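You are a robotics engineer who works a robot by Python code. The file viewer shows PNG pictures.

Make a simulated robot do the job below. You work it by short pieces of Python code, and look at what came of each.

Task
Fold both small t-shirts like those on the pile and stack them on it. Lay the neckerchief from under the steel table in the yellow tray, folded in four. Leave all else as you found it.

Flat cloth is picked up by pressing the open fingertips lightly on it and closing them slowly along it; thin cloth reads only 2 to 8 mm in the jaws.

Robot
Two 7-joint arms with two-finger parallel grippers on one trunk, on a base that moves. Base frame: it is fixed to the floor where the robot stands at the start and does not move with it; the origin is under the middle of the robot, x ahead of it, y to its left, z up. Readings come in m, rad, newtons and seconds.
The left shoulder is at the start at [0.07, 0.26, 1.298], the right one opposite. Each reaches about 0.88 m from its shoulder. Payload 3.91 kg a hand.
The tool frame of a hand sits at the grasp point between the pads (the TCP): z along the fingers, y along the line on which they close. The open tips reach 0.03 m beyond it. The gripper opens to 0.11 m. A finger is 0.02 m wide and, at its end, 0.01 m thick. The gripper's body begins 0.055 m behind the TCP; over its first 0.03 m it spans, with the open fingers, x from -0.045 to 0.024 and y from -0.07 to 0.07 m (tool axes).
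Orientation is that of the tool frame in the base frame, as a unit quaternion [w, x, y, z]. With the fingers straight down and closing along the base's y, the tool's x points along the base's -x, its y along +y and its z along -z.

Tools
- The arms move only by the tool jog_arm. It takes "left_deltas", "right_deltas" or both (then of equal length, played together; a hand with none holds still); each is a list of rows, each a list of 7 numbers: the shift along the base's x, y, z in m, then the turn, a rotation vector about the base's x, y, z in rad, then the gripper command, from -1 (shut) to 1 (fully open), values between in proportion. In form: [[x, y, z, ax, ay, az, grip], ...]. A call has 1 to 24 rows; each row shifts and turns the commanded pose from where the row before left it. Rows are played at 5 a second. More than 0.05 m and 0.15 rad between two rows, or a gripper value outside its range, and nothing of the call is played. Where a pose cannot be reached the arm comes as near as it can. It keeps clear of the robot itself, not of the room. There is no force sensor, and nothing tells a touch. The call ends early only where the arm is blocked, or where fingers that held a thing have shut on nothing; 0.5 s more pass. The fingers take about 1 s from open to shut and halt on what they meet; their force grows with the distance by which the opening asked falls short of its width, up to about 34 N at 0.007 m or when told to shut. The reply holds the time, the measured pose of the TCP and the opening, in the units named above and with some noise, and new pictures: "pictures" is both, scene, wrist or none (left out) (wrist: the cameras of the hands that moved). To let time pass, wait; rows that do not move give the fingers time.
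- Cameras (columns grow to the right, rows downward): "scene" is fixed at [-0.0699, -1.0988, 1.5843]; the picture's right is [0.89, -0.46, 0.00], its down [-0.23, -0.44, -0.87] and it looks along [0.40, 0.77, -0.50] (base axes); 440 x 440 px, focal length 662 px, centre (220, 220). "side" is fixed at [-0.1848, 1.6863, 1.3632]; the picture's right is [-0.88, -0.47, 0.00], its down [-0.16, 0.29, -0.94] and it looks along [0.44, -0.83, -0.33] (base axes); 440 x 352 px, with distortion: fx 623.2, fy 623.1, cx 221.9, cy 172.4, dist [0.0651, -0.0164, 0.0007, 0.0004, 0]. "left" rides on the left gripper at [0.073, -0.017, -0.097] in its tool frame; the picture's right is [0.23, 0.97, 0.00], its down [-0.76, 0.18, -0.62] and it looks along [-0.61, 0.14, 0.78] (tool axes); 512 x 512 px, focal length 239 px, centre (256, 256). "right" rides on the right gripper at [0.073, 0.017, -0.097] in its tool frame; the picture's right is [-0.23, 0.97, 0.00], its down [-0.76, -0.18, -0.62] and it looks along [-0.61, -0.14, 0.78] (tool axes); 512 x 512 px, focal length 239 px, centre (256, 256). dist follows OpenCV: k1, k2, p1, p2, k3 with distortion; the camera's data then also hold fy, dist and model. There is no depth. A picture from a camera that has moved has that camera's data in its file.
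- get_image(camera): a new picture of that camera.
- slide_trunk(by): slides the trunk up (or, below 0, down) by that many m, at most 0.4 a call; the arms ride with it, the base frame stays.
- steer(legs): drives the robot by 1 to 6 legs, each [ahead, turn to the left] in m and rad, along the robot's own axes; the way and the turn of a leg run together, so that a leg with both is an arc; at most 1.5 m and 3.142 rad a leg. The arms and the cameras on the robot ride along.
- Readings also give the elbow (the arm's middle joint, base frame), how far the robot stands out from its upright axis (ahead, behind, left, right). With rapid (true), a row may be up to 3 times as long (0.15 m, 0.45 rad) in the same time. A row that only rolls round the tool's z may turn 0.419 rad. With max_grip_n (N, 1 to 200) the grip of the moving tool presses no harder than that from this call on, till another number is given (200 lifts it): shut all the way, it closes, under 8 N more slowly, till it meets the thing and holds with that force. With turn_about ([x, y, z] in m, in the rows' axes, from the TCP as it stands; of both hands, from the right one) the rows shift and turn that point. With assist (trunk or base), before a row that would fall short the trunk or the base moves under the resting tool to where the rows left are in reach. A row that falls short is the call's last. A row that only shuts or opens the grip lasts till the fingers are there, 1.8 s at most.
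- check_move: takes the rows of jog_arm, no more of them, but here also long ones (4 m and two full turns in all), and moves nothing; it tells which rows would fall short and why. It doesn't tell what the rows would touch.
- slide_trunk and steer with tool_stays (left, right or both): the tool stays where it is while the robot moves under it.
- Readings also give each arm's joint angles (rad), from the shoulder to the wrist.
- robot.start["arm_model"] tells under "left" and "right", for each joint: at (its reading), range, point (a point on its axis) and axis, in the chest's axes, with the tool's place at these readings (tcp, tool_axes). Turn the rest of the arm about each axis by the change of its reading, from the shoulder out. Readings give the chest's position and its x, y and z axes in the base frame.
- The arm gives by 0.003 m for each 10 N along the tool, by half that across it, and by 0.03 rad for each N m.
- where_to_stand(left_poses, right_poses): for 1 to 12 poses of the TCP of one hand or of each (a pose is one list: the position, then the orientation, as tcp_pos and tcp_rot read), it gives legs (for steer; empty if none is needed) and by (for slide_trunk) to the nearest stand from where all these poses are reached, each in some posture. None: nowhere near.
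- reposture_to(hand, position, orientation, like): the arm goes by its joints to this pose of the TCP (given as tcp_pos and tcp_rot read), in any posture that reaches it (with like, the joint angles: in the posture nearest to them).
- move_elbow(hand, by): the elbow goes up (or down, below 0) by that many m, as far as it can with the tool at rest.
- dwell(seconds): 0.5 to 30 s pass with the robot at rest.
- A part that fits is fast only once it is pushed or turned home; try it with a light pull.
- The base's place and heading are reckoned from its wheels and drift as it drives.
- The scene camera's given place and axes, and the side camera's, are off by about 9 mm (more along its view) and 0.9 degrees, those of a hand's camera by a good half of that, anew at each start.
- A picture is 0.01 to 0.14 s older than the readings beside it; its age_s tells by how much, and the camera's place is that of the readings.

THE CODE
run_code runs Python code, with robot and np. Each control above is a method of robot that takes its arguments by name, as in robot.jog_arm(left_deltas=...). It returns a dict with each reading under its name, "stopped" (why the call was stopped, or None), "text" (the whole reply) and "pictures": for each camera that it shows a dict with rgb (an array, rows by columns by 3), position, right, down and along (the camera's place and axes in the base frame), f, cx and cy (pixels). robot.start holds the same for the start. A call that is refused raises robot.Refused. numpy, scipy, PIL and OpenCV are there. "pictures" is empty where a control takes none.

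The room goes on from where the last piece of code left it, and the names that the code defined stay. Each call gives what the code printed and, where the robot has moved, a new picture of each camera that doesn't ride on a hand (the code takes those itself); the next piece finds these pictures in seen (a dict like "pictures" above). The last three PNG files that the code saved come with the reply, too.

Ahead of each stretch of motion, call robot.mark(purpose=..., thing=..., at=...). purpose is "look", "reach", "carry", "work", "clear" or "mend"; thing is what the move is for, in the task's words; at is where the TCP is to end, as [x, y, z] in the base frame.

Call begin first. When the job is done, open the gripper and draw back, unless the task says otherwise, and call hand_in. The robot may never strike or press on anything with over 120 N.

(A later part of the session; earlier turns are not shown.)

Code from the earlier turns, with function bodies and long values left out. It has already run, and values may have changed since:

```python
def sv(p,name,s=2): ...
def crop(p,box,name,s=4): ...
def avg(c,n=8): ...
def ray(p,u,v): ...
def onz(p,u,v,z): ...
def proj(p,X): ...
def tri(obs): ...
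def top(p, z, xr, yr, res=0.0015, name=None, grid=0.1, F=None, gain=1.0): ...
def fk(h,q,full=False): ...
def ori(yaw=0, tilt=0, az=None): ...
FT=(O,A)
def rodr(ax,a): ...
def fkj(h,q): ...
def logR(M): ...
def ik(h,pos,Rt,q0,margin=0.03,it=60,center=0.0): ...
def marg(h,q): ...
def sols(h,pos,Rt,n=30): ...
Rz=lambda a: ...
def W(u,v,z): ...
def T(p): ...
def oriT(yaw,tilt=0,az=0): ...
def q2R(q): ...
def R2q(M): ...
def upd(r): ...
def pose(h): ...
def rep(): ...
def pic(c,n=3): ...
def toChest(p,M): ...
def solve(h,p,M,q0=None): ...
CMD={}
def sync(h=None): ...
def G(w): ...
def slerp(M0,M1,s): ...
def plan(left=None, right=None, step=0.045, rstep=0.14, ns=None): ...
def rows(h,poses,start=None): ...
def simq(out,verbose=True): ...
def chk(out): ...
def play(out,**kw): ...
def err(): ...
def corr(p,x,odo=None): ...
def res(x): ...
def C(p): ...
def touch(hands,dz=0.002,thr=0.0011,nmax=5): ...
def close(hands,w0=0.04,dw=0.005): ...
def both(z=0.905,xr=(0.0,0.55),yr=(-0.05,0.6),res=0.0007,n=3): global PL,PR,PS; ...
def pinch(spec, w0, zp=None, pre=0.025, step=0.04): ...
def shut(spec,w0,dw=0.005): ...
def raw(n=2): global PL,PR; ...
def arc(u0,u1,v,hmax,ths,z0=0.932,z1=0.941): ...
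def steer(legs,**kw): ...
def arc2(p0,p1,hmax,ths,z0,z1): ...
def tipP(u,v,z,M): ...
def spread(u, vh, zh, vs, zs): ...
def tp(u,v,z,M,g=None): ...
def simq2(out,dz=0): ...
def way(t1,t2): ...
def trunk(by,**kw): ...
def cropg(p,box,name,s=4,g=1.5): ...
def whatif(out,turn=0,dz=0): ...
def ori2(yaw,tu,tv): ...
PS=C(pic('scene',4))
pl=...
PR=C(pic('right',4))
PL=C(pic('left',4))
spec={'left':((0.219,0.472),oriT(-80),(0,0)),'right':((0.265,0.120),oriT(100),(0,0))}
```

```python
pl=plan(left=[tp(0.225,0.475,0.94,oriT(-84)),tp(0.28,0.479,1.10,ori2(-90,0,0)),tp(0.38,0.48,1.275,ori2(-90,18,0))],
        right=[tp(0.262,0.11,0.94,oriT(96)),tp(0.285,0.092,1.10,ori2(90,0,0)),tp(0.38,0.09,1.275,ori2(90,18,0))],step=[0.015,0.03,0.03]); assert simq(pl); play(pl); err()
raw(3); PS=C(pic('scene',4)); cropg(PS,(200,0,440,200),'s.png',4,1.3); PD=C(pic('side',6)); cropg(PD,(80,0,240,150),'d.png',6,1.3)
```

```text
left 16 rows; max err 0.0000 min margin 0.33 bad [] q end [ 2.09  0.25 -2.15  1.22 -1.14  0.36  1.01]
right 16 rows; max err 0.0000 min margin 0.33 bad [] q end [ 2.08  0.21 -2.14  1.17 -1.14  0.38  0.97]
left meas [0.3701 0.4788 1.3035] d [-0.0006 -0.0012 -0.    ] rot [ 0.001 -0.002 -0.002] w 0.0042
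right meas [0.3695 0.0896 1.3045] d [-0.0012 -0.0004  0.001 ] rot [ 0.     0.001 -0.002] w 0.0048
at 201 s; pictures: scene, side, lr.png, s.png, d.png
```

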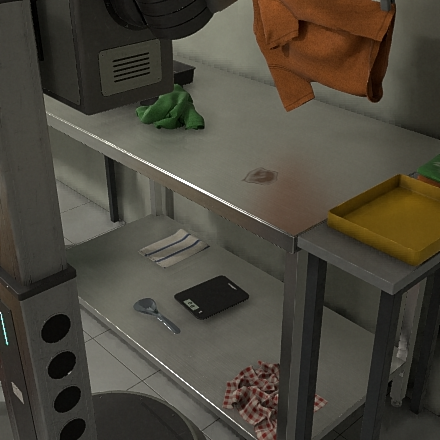

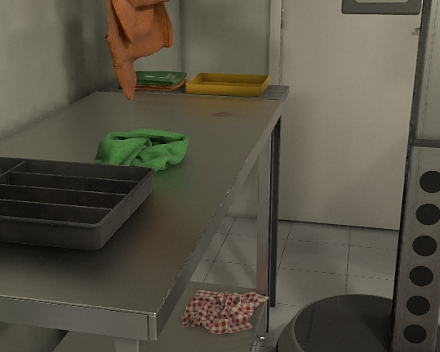

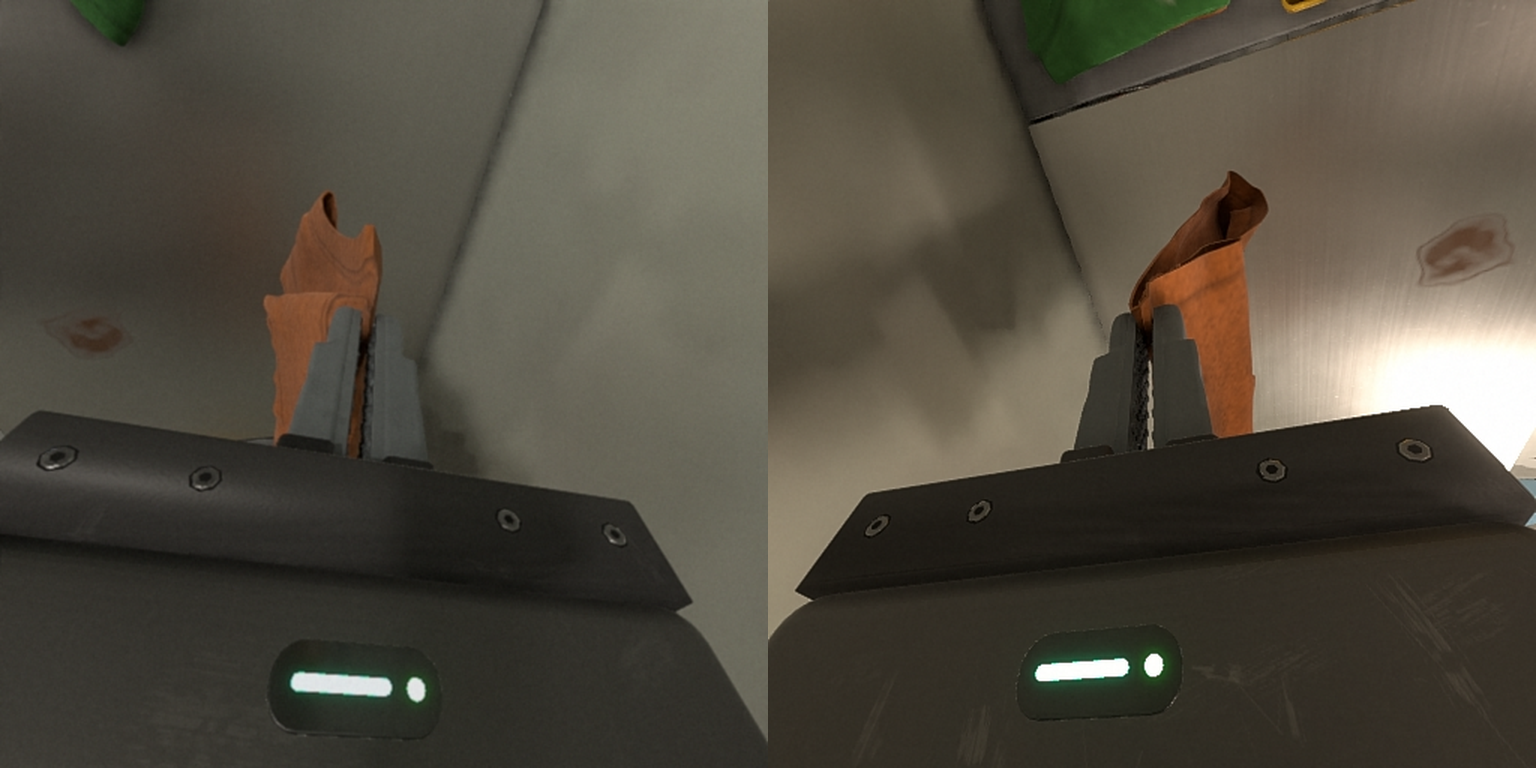

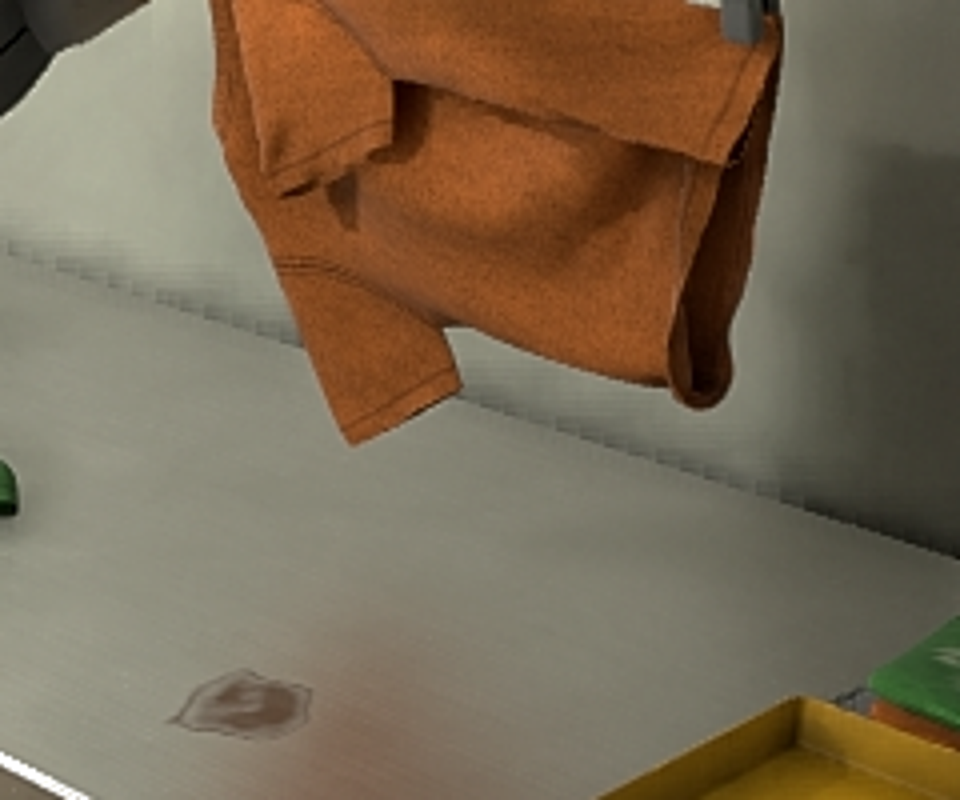

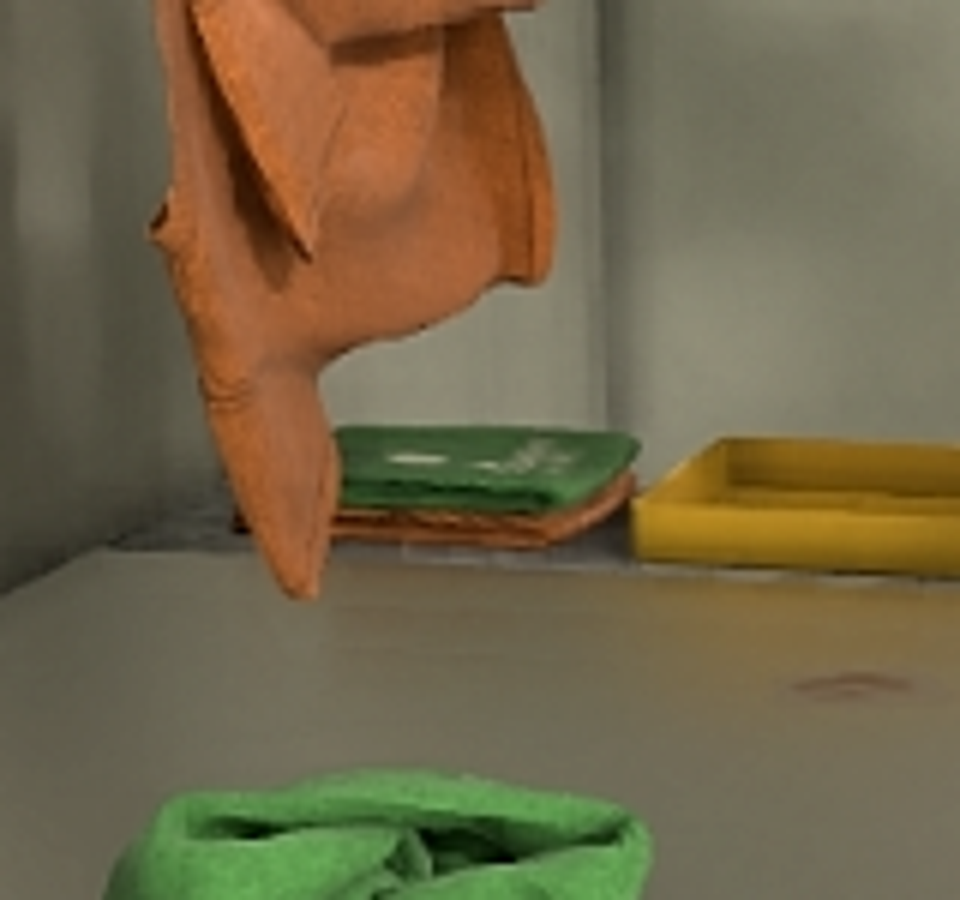

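```python
robot.mark(purpose='mend',thing='hem of the orange t-shirt',at=W(0.33,0.15,1.22).tolist())
pl=plan(left=[tp(0.33,0.405,1.47,ori2(-90,18,35))],right=[tp(0.33,0.15,1.18,ori2(90,10,35))],step=0.03,rstep=0.12); 
if simq(pl):
    play(pl); err()
    PS=C(pic('scene',4)); cropg(PS,(200,0,440,200),'s.png',4,1.3)
    sh={h:[(CMD[h][0]+[0,0,dz],CMD[h][1],-1) for dz in (0.06,-0.07,0.04,-0.07,0.0)] for h in('left','right')}
    print(simq(sh))
```

```text
left 8 rows; max err 0.0358 min margin 0.02 bad [5, 6, 7] q end [ 2.43 -0.36 -2.55  0.96 -1.45  0.73  0.84]
right 8 rows; max err 0.0000 min margin 0.34 bad [] q end [ 1.69  0.56 -1.73  1.4  -0.89  0.37  0.97]
at 201 s; pictures: none, as the robot has not moved
```

```python
for tu,tv,u in((30,35,0.28),(35,30,0.3),(25,40,0.22)):
    pl=plan(left=[tp(u,0.49,1.40,ori2(-90,tu,tv))],right=[tp(u,0.225,1.125,ori2(90,15,35))],step=0.03,rstep=0.12)
    for h in pl: pl[h]+= [(pl[h][-1][0]+[0,0,dz],pl[h][-1][1],-1) for dz in (0.05,0.1,0)]
    if simq(pl): break
print(tu,tv,u)
```

```text
left 11 rows; max err 0.0000 min margin 0.09 bad [] q end [ 2.53 -0.1  -2.4   1.67 -1.3   0.34  1.37]
right 11 rows; max err 0.0000 min margin 0.34 bad [] q end [ 1.52  0.53 -1.64  1.68 -0.82 -0.02  1.1 ]
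30 35 0.28
at 201 s; pictures: none, as the robot has not moved
```

```python
robot.mark(purpose='mend',thing='hem of the orange t-shirt',at=W(0.28,0.225,1.15).tolist())
pl=plan(left=[tp(0.28,0.49,1.40,ori2(-90,30,35))],right=[tp(0.28,0.225,1.125,ori2(90,15,35))],step=0.03,rstep=0.12); play(pl); err()
PS=C(pic('scene',4)); cropg(PS,(170,0,410,200),'s.png',4,1.3); PD=C(pic('side',6)); cropg(PD,(100,0,260,150),'d.png',6,1.3); raw()
```

```text
left meas [0.2659 0.4703 1.4213] d [-0.0001 -0.0033  0.0005] rot [ 0.003  0.004 -0.001] w 0.0042
right meas [0.2711 0.2082 1.1496] d [-0.0016  0.0002  0.001 ] rot [ 0.    -0.    -0.004] w 0.0048
at 204 s; pictures: scene, side, s.png, d.png, lr.png
```

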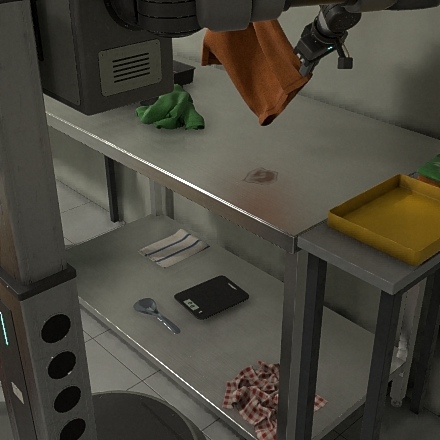

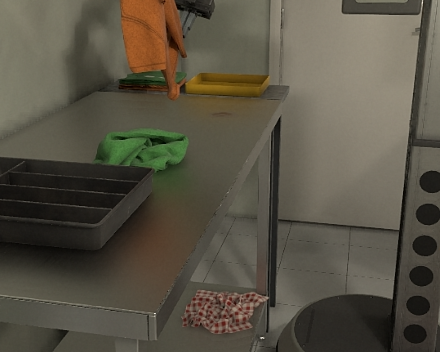

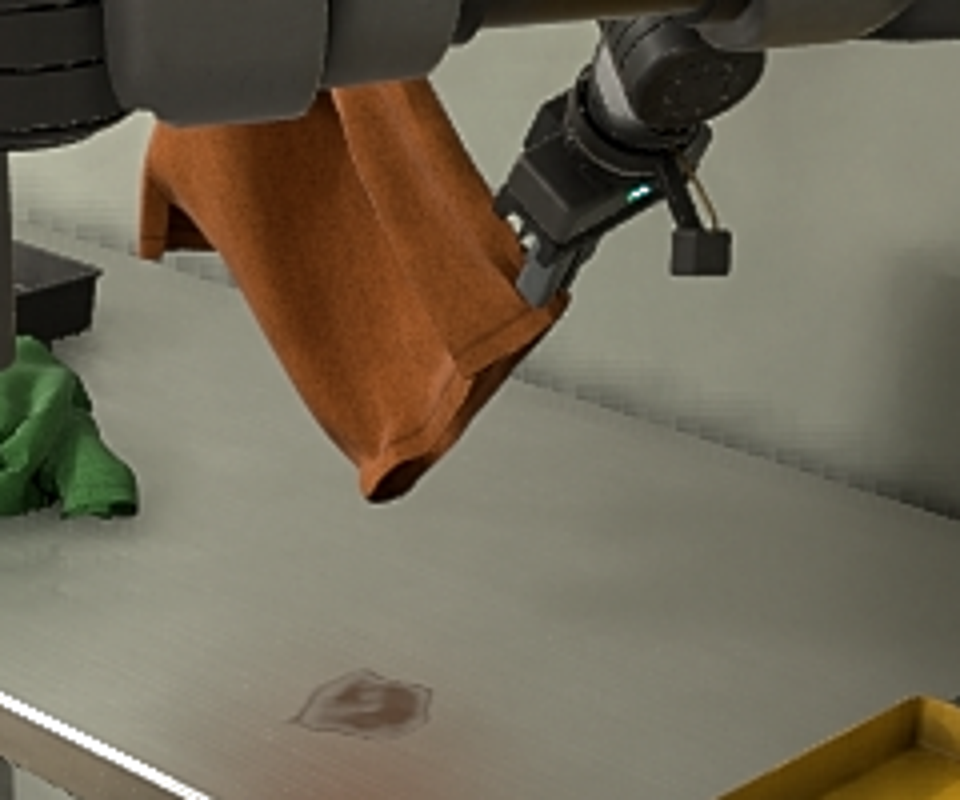

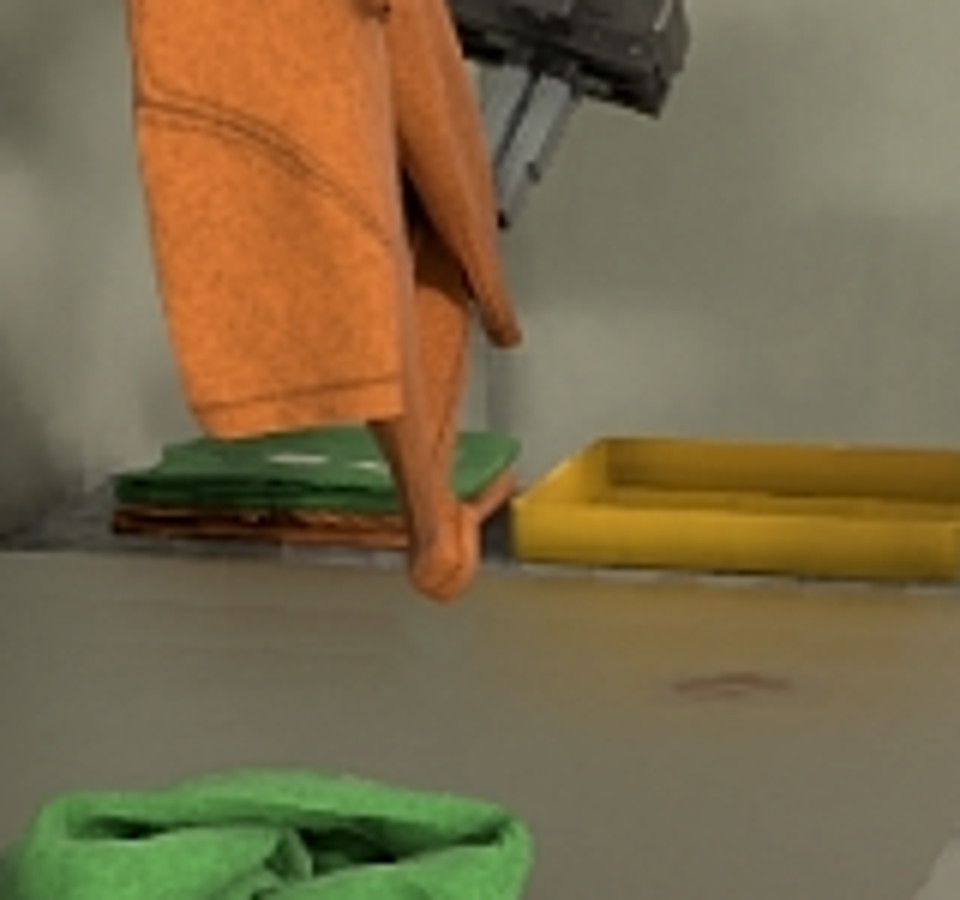

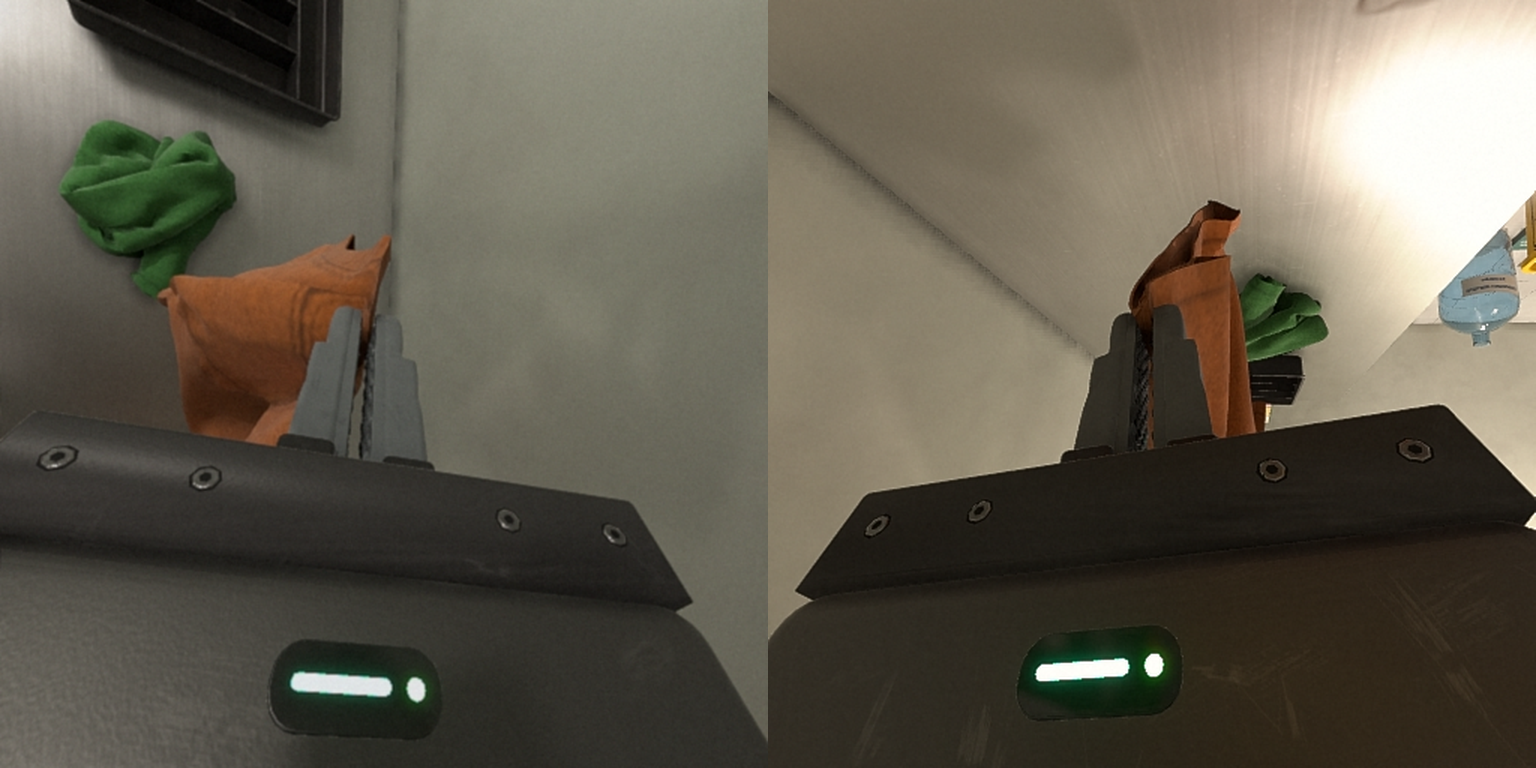

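```python
sh={h:[(CMD[h][0]+[0,0,dz],CMD[h][1],-1) for dz in (0.10,-0.03,0.11,-0.03,0.10,0.03,0.0)] for h in('left','right')}
assert simq(sh); play(sh,rapid=True); err()
PS=C(pic('scene',4)); cropg(PS,(170,0,410,200),'s.png',4,1.3); PD=C(pic('side',6)); cropg(PD,(100,0,260,150),'d.png',6,1.3); PR=C(pic('right',3)); cropg(PR,(200,100,380,280),'r.png',5,1.3)
```

```text
left 7 rows; max err 0.0000 min margin 0.08 bad [] q end [ 2.53 -0.1  -2.4   1.67 -1.3   0.34  1.37]
right 7 rows; max err 0.0000 min margin 0.54 bad [] q end [ 1.51  0.53 -1.62  1.68 -0.83 -0.02  1.1 ]
left meas [0.2669 0.4715 1.4205] d [ 0.001  -0.002  -0.0003] rot [0.005 0.002 0.   ] w 0.0042
right meas [0.2722 0.2083 1.1489] d [-0.0005  0.0003  0.0003] rot [-0.003  0.001 -0.001] w 0.0034
at 211 s; pictures: scene, side, s.png, d.png, r.png
```

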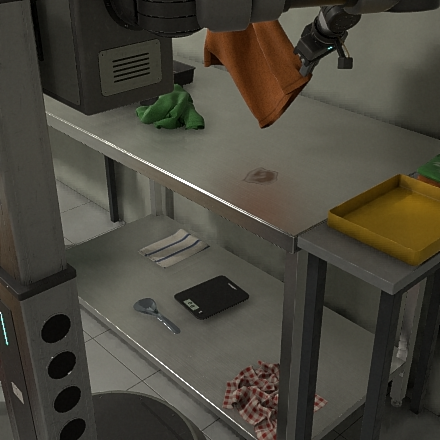

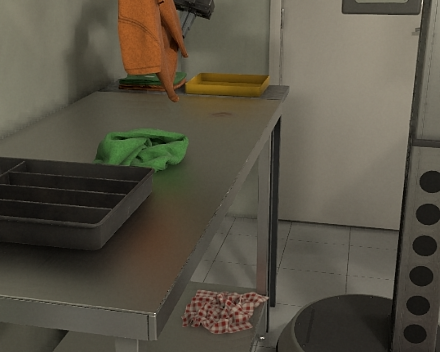

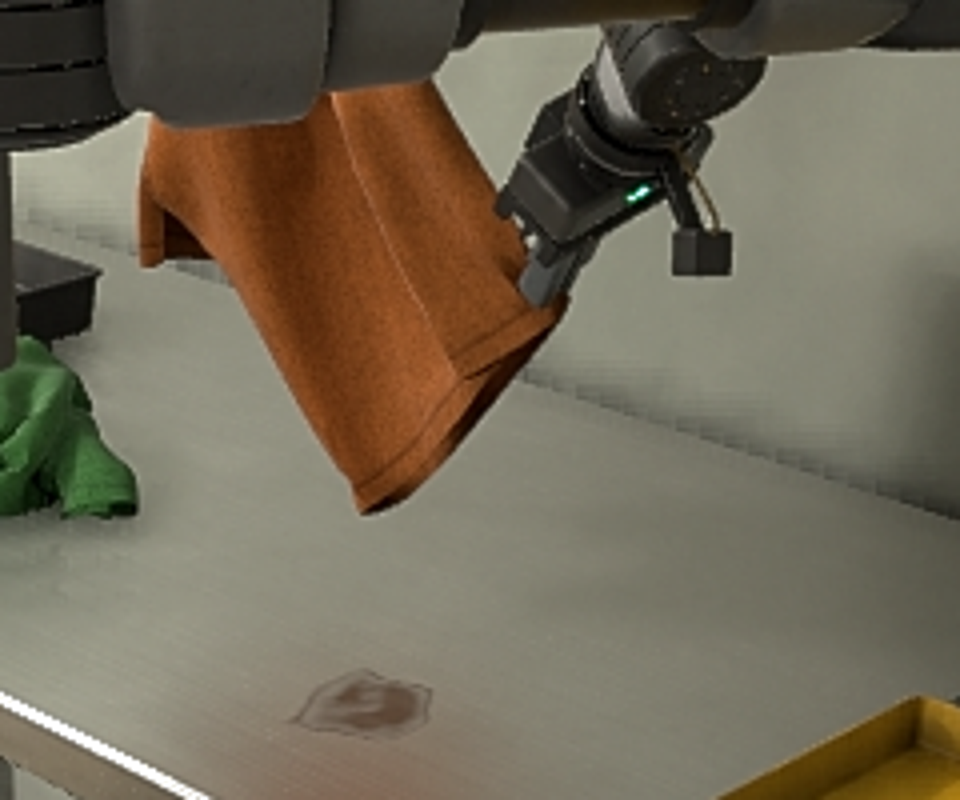

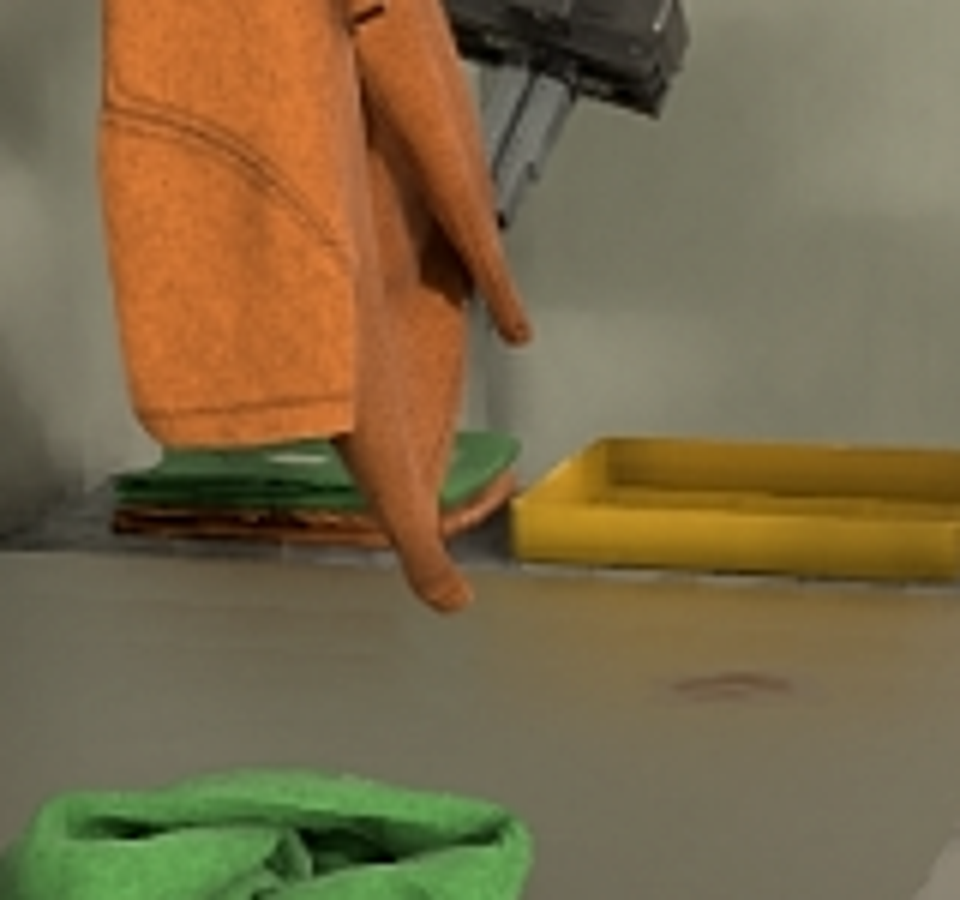

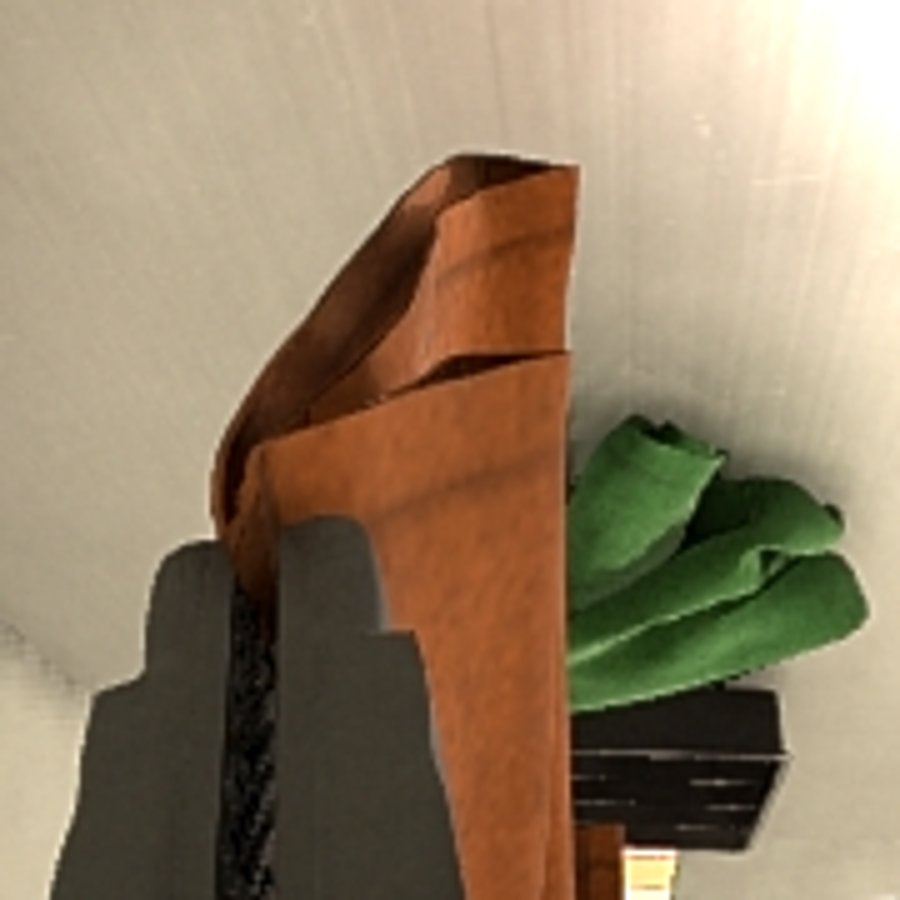

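```python
robot.mark(purpose='work',thing='orange t-shirt',at=W(0.165,0.09,0.94).tolist())
pl=plan(left=[tp(0.42,0.482,1.30,ori2(-90,35,10)),tp(0.54,0.479,1.262,ori2(-90,50,0))],right=[tp(0.42,0.105,1.25,ori2(90,32,10)),tp(0.54,0.089,1.262,ori2(90,50,0))],step=0.028,rstep=0.11); assert simq(pl); play(pl); err()
PS=C(pic('scene',4)); cropg(PS,(240,0,440,200),'s.png',4,1.3); PD=C(pic('side',6)); cropg(PD,(40,0,200,150),'d.png',6,1.3)
```

```text
left 13 rows; max err 0.0000 min margin 0.18 bad [] q end [ 1.71  0.28 -1.67  0.93 -0.89 -0.38  0.56]
right 13 rows; max err 0.0000 min margin 0.44 bad [] q end [ 1.69  0.25 -1.62  0.87 -0.88 -0.37  0.49]
left meas [0.5183 0.4765 1.2808] d [ 0.0013 -0.0025 -0.0005] rot [ 0.005 -0.004  0.001] w 0.0042
right meas [0.5172 0.0894 1.2817] d [0.0002 0.0004 0.0004] rot [-0.004 -0.001 -0.002] w 0.0034
at 215 s; pictures: scene, side, s.png, d.png
```

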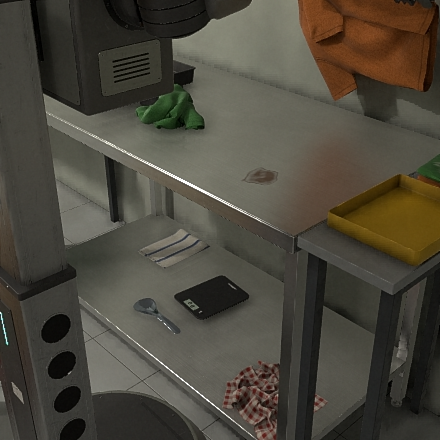

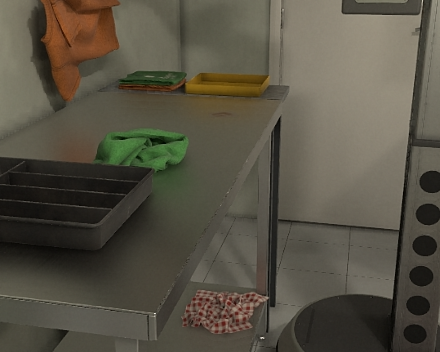

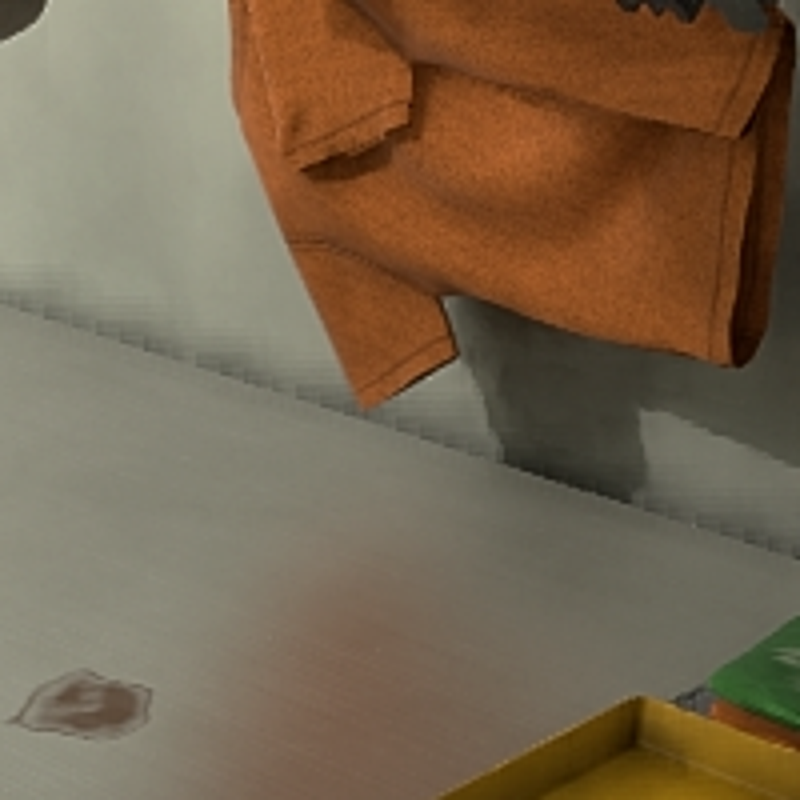

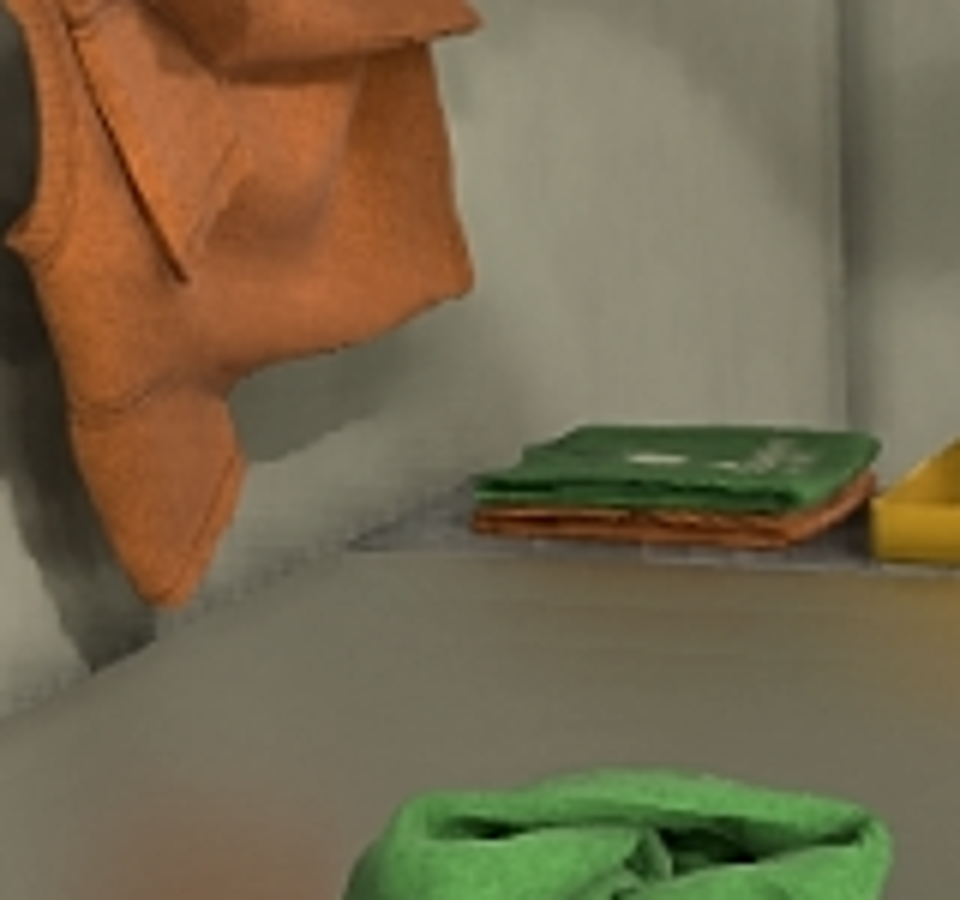

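```python
print('flap corner',T(tri([(PS,240+740/4,135/4),(PD,40+478/6,22/6)])[0]),'sleeve tip',T(tri([(PS,240+300/4,170/4),(PD,40+183/6,280/6)])[0]))
def lay(wp,vl,vr,**kw):
    pl=plan(left=[tp(u,vl,z,ori2(-90,t,0)) for u,z,t in wp],right=[tp(u,vr,z,ori2(90,t,0)) for u,z,t in wp],**kw); assert simq(pl); play(pl)
lay([(0.52,1.215,50),(0.385,1.07,42),(0.31,0.985,40)],0.479,0.089,step=0.025)
PS=C(pic('scene',4)); cropg(PS,(200,60,440,220),'s.png',4,1.3); PD=C(pic('side',6)); cropg(PD,(60,40,220,150),'d.png',6,1.3); raw()
```

```text
flap corner [0.5160027  0.07873563 1.197     ] sleeve tip [0.53034217 0.41095902 1.1091    ]
left 16 rows; max err 0.0000 min margin 0.48 bad [] q end [ 1.13  0.57 -1.53  1.71 -0.9  -0.97  0.77]
right 16 rows; max err 0.0000 min margin 0.50 bad [] q end [ 1.11  0.57 -1.49  1.69 -0.87 -0.95  0.68]
at 221 s; pictures: scene, side, s.png, d.png, lr.png
```

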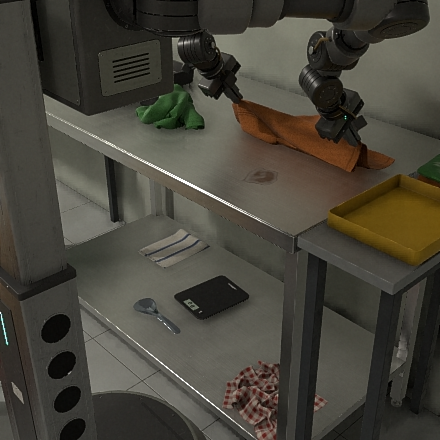

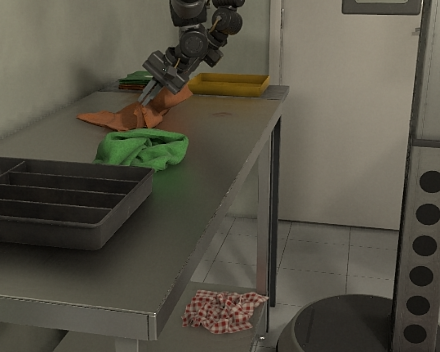

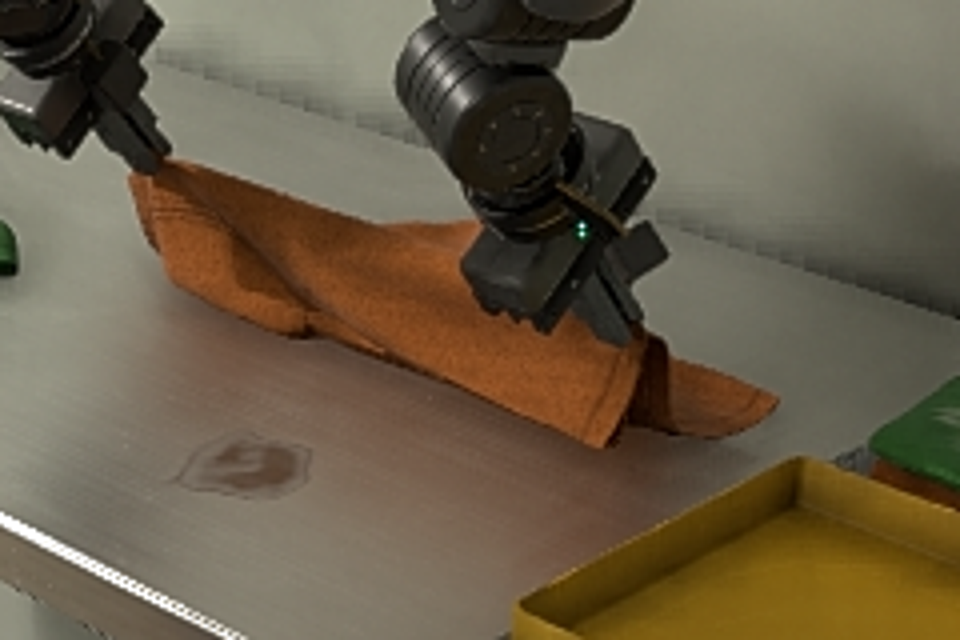

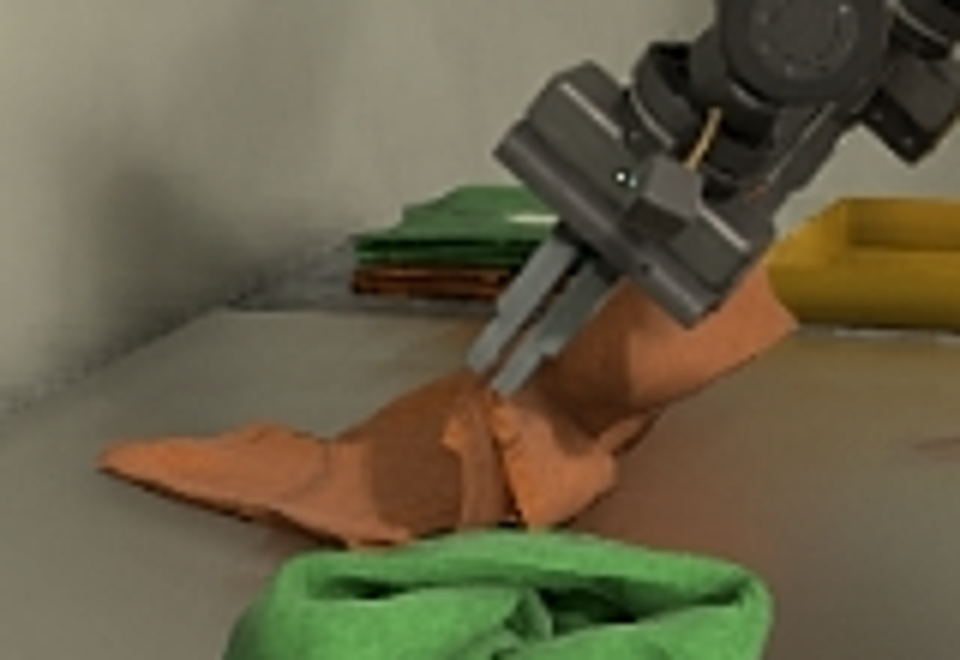

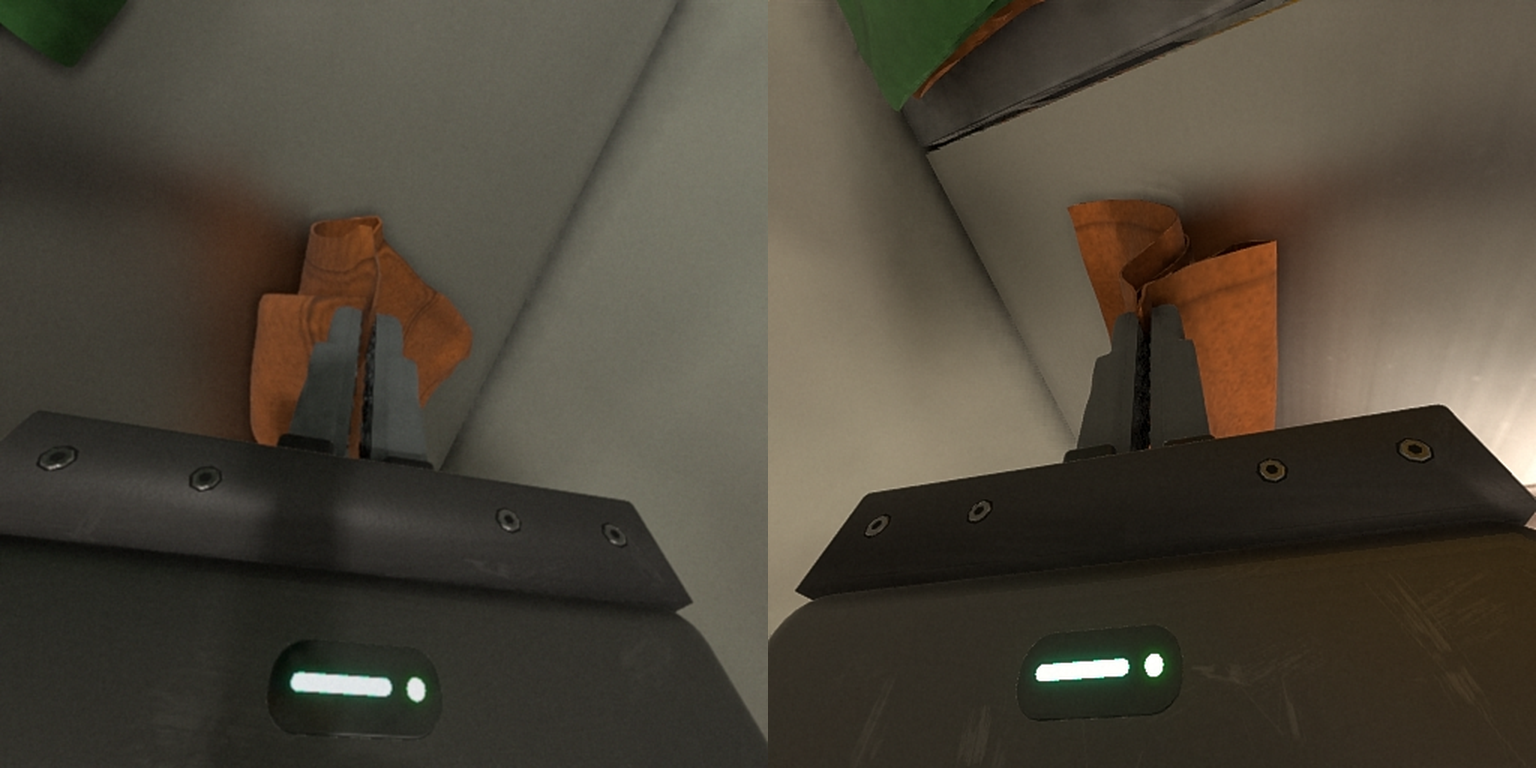

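```python
lay([(0.255,0.978,42),(0.235,0.965,42)],0.479,0.089,step=0.02)
PS=C(pic('scene',4)); cropg(PS,(180,60,420,220),'s.png',4,1.3); raw()
```

```text
left 5 rows; max err 0.0000 min margin 0.55 bad [] q end [ 1.02  0.63 -1.55  1.94 -0.88 -1.18  0.84]
right 5 rows; max err 0.0000 min margin 0.59 bad [] q end [ 1.    0.64 -1.54  1.92 -0.81 -1.16  0.72]
at 223 s; pictures: scene, side, s.png, lr.png
```

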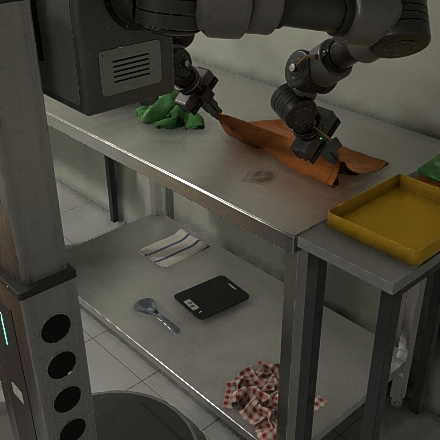

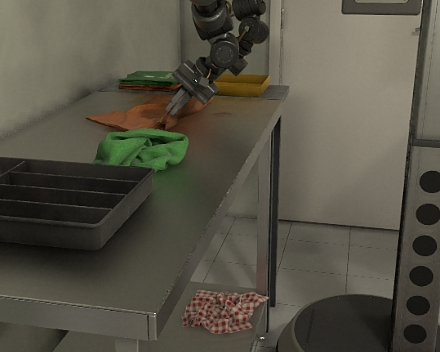

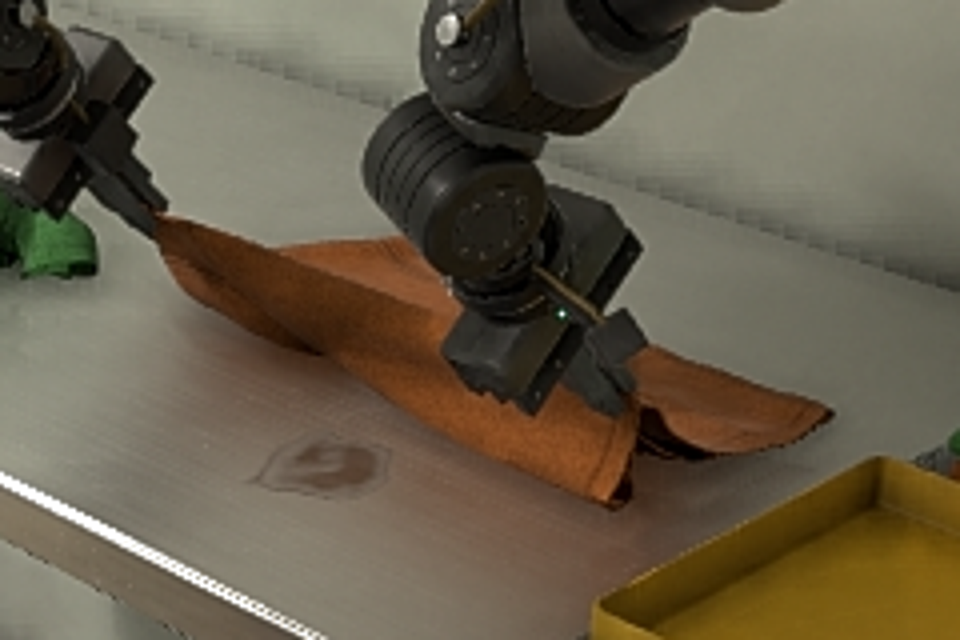

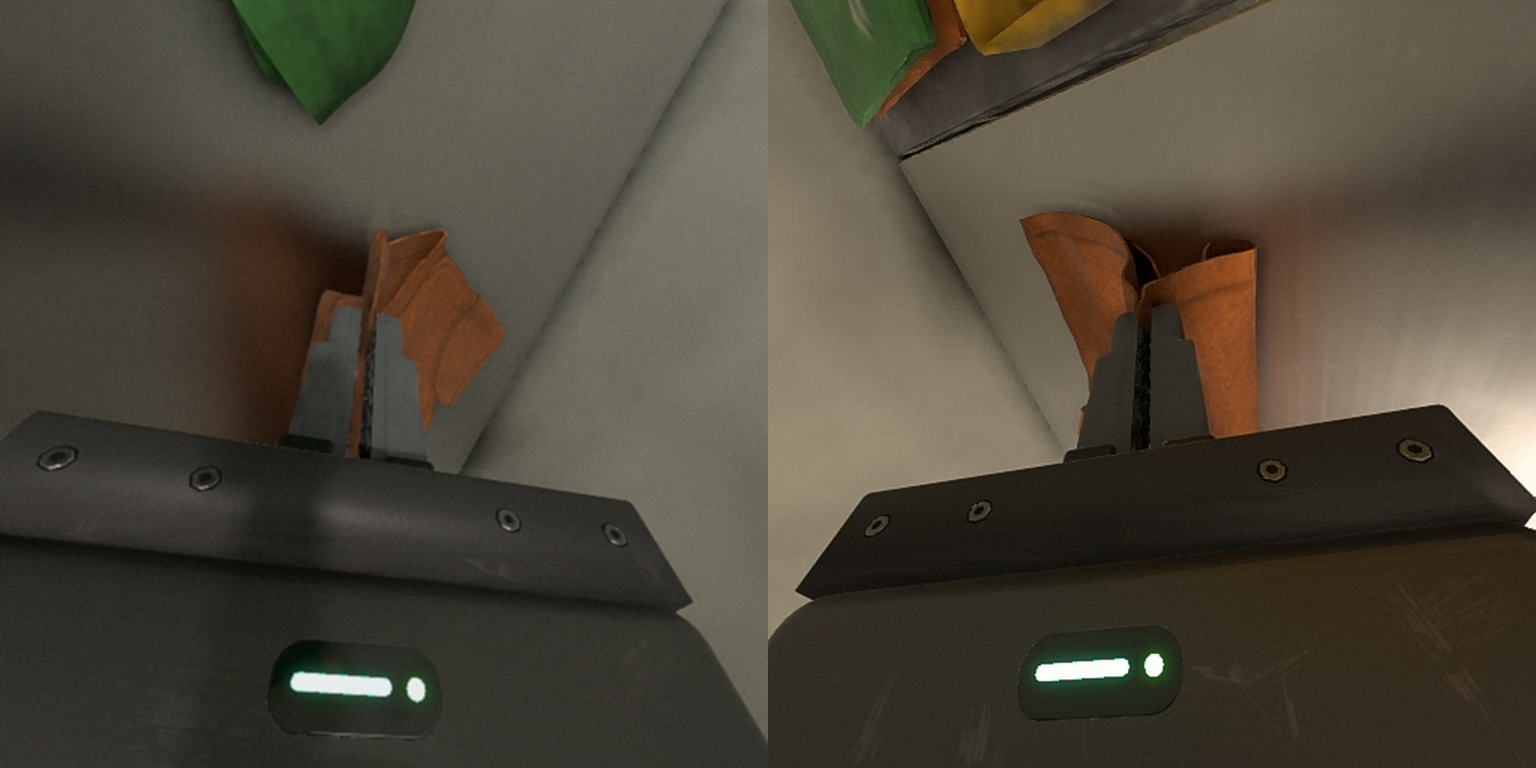

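```python
lay([(0.19,0.945,42),(0.155,0.921,38),(0.148,0.914,36)],0.479,0.089,step=0.014)
PS=C(pic('scene',4)); cropg(PS,(170,80,410,230),'s.png',4,1.3); raw()
```

```text
left 8 rows; max err 0.0000 min margin 0.47 bad [] q end [ 0.63  0.66 -1.26  2.04 -0.85 -1.32  0.6 ]
right 8 rows; max err 0.0000 min margin 0.48 bad [] q end [ 0.68  0.68 -1.33  2.02 -0.78 -1.28  0.56]
at 225 s; pictures: scene, side, s.png, lr.png
```

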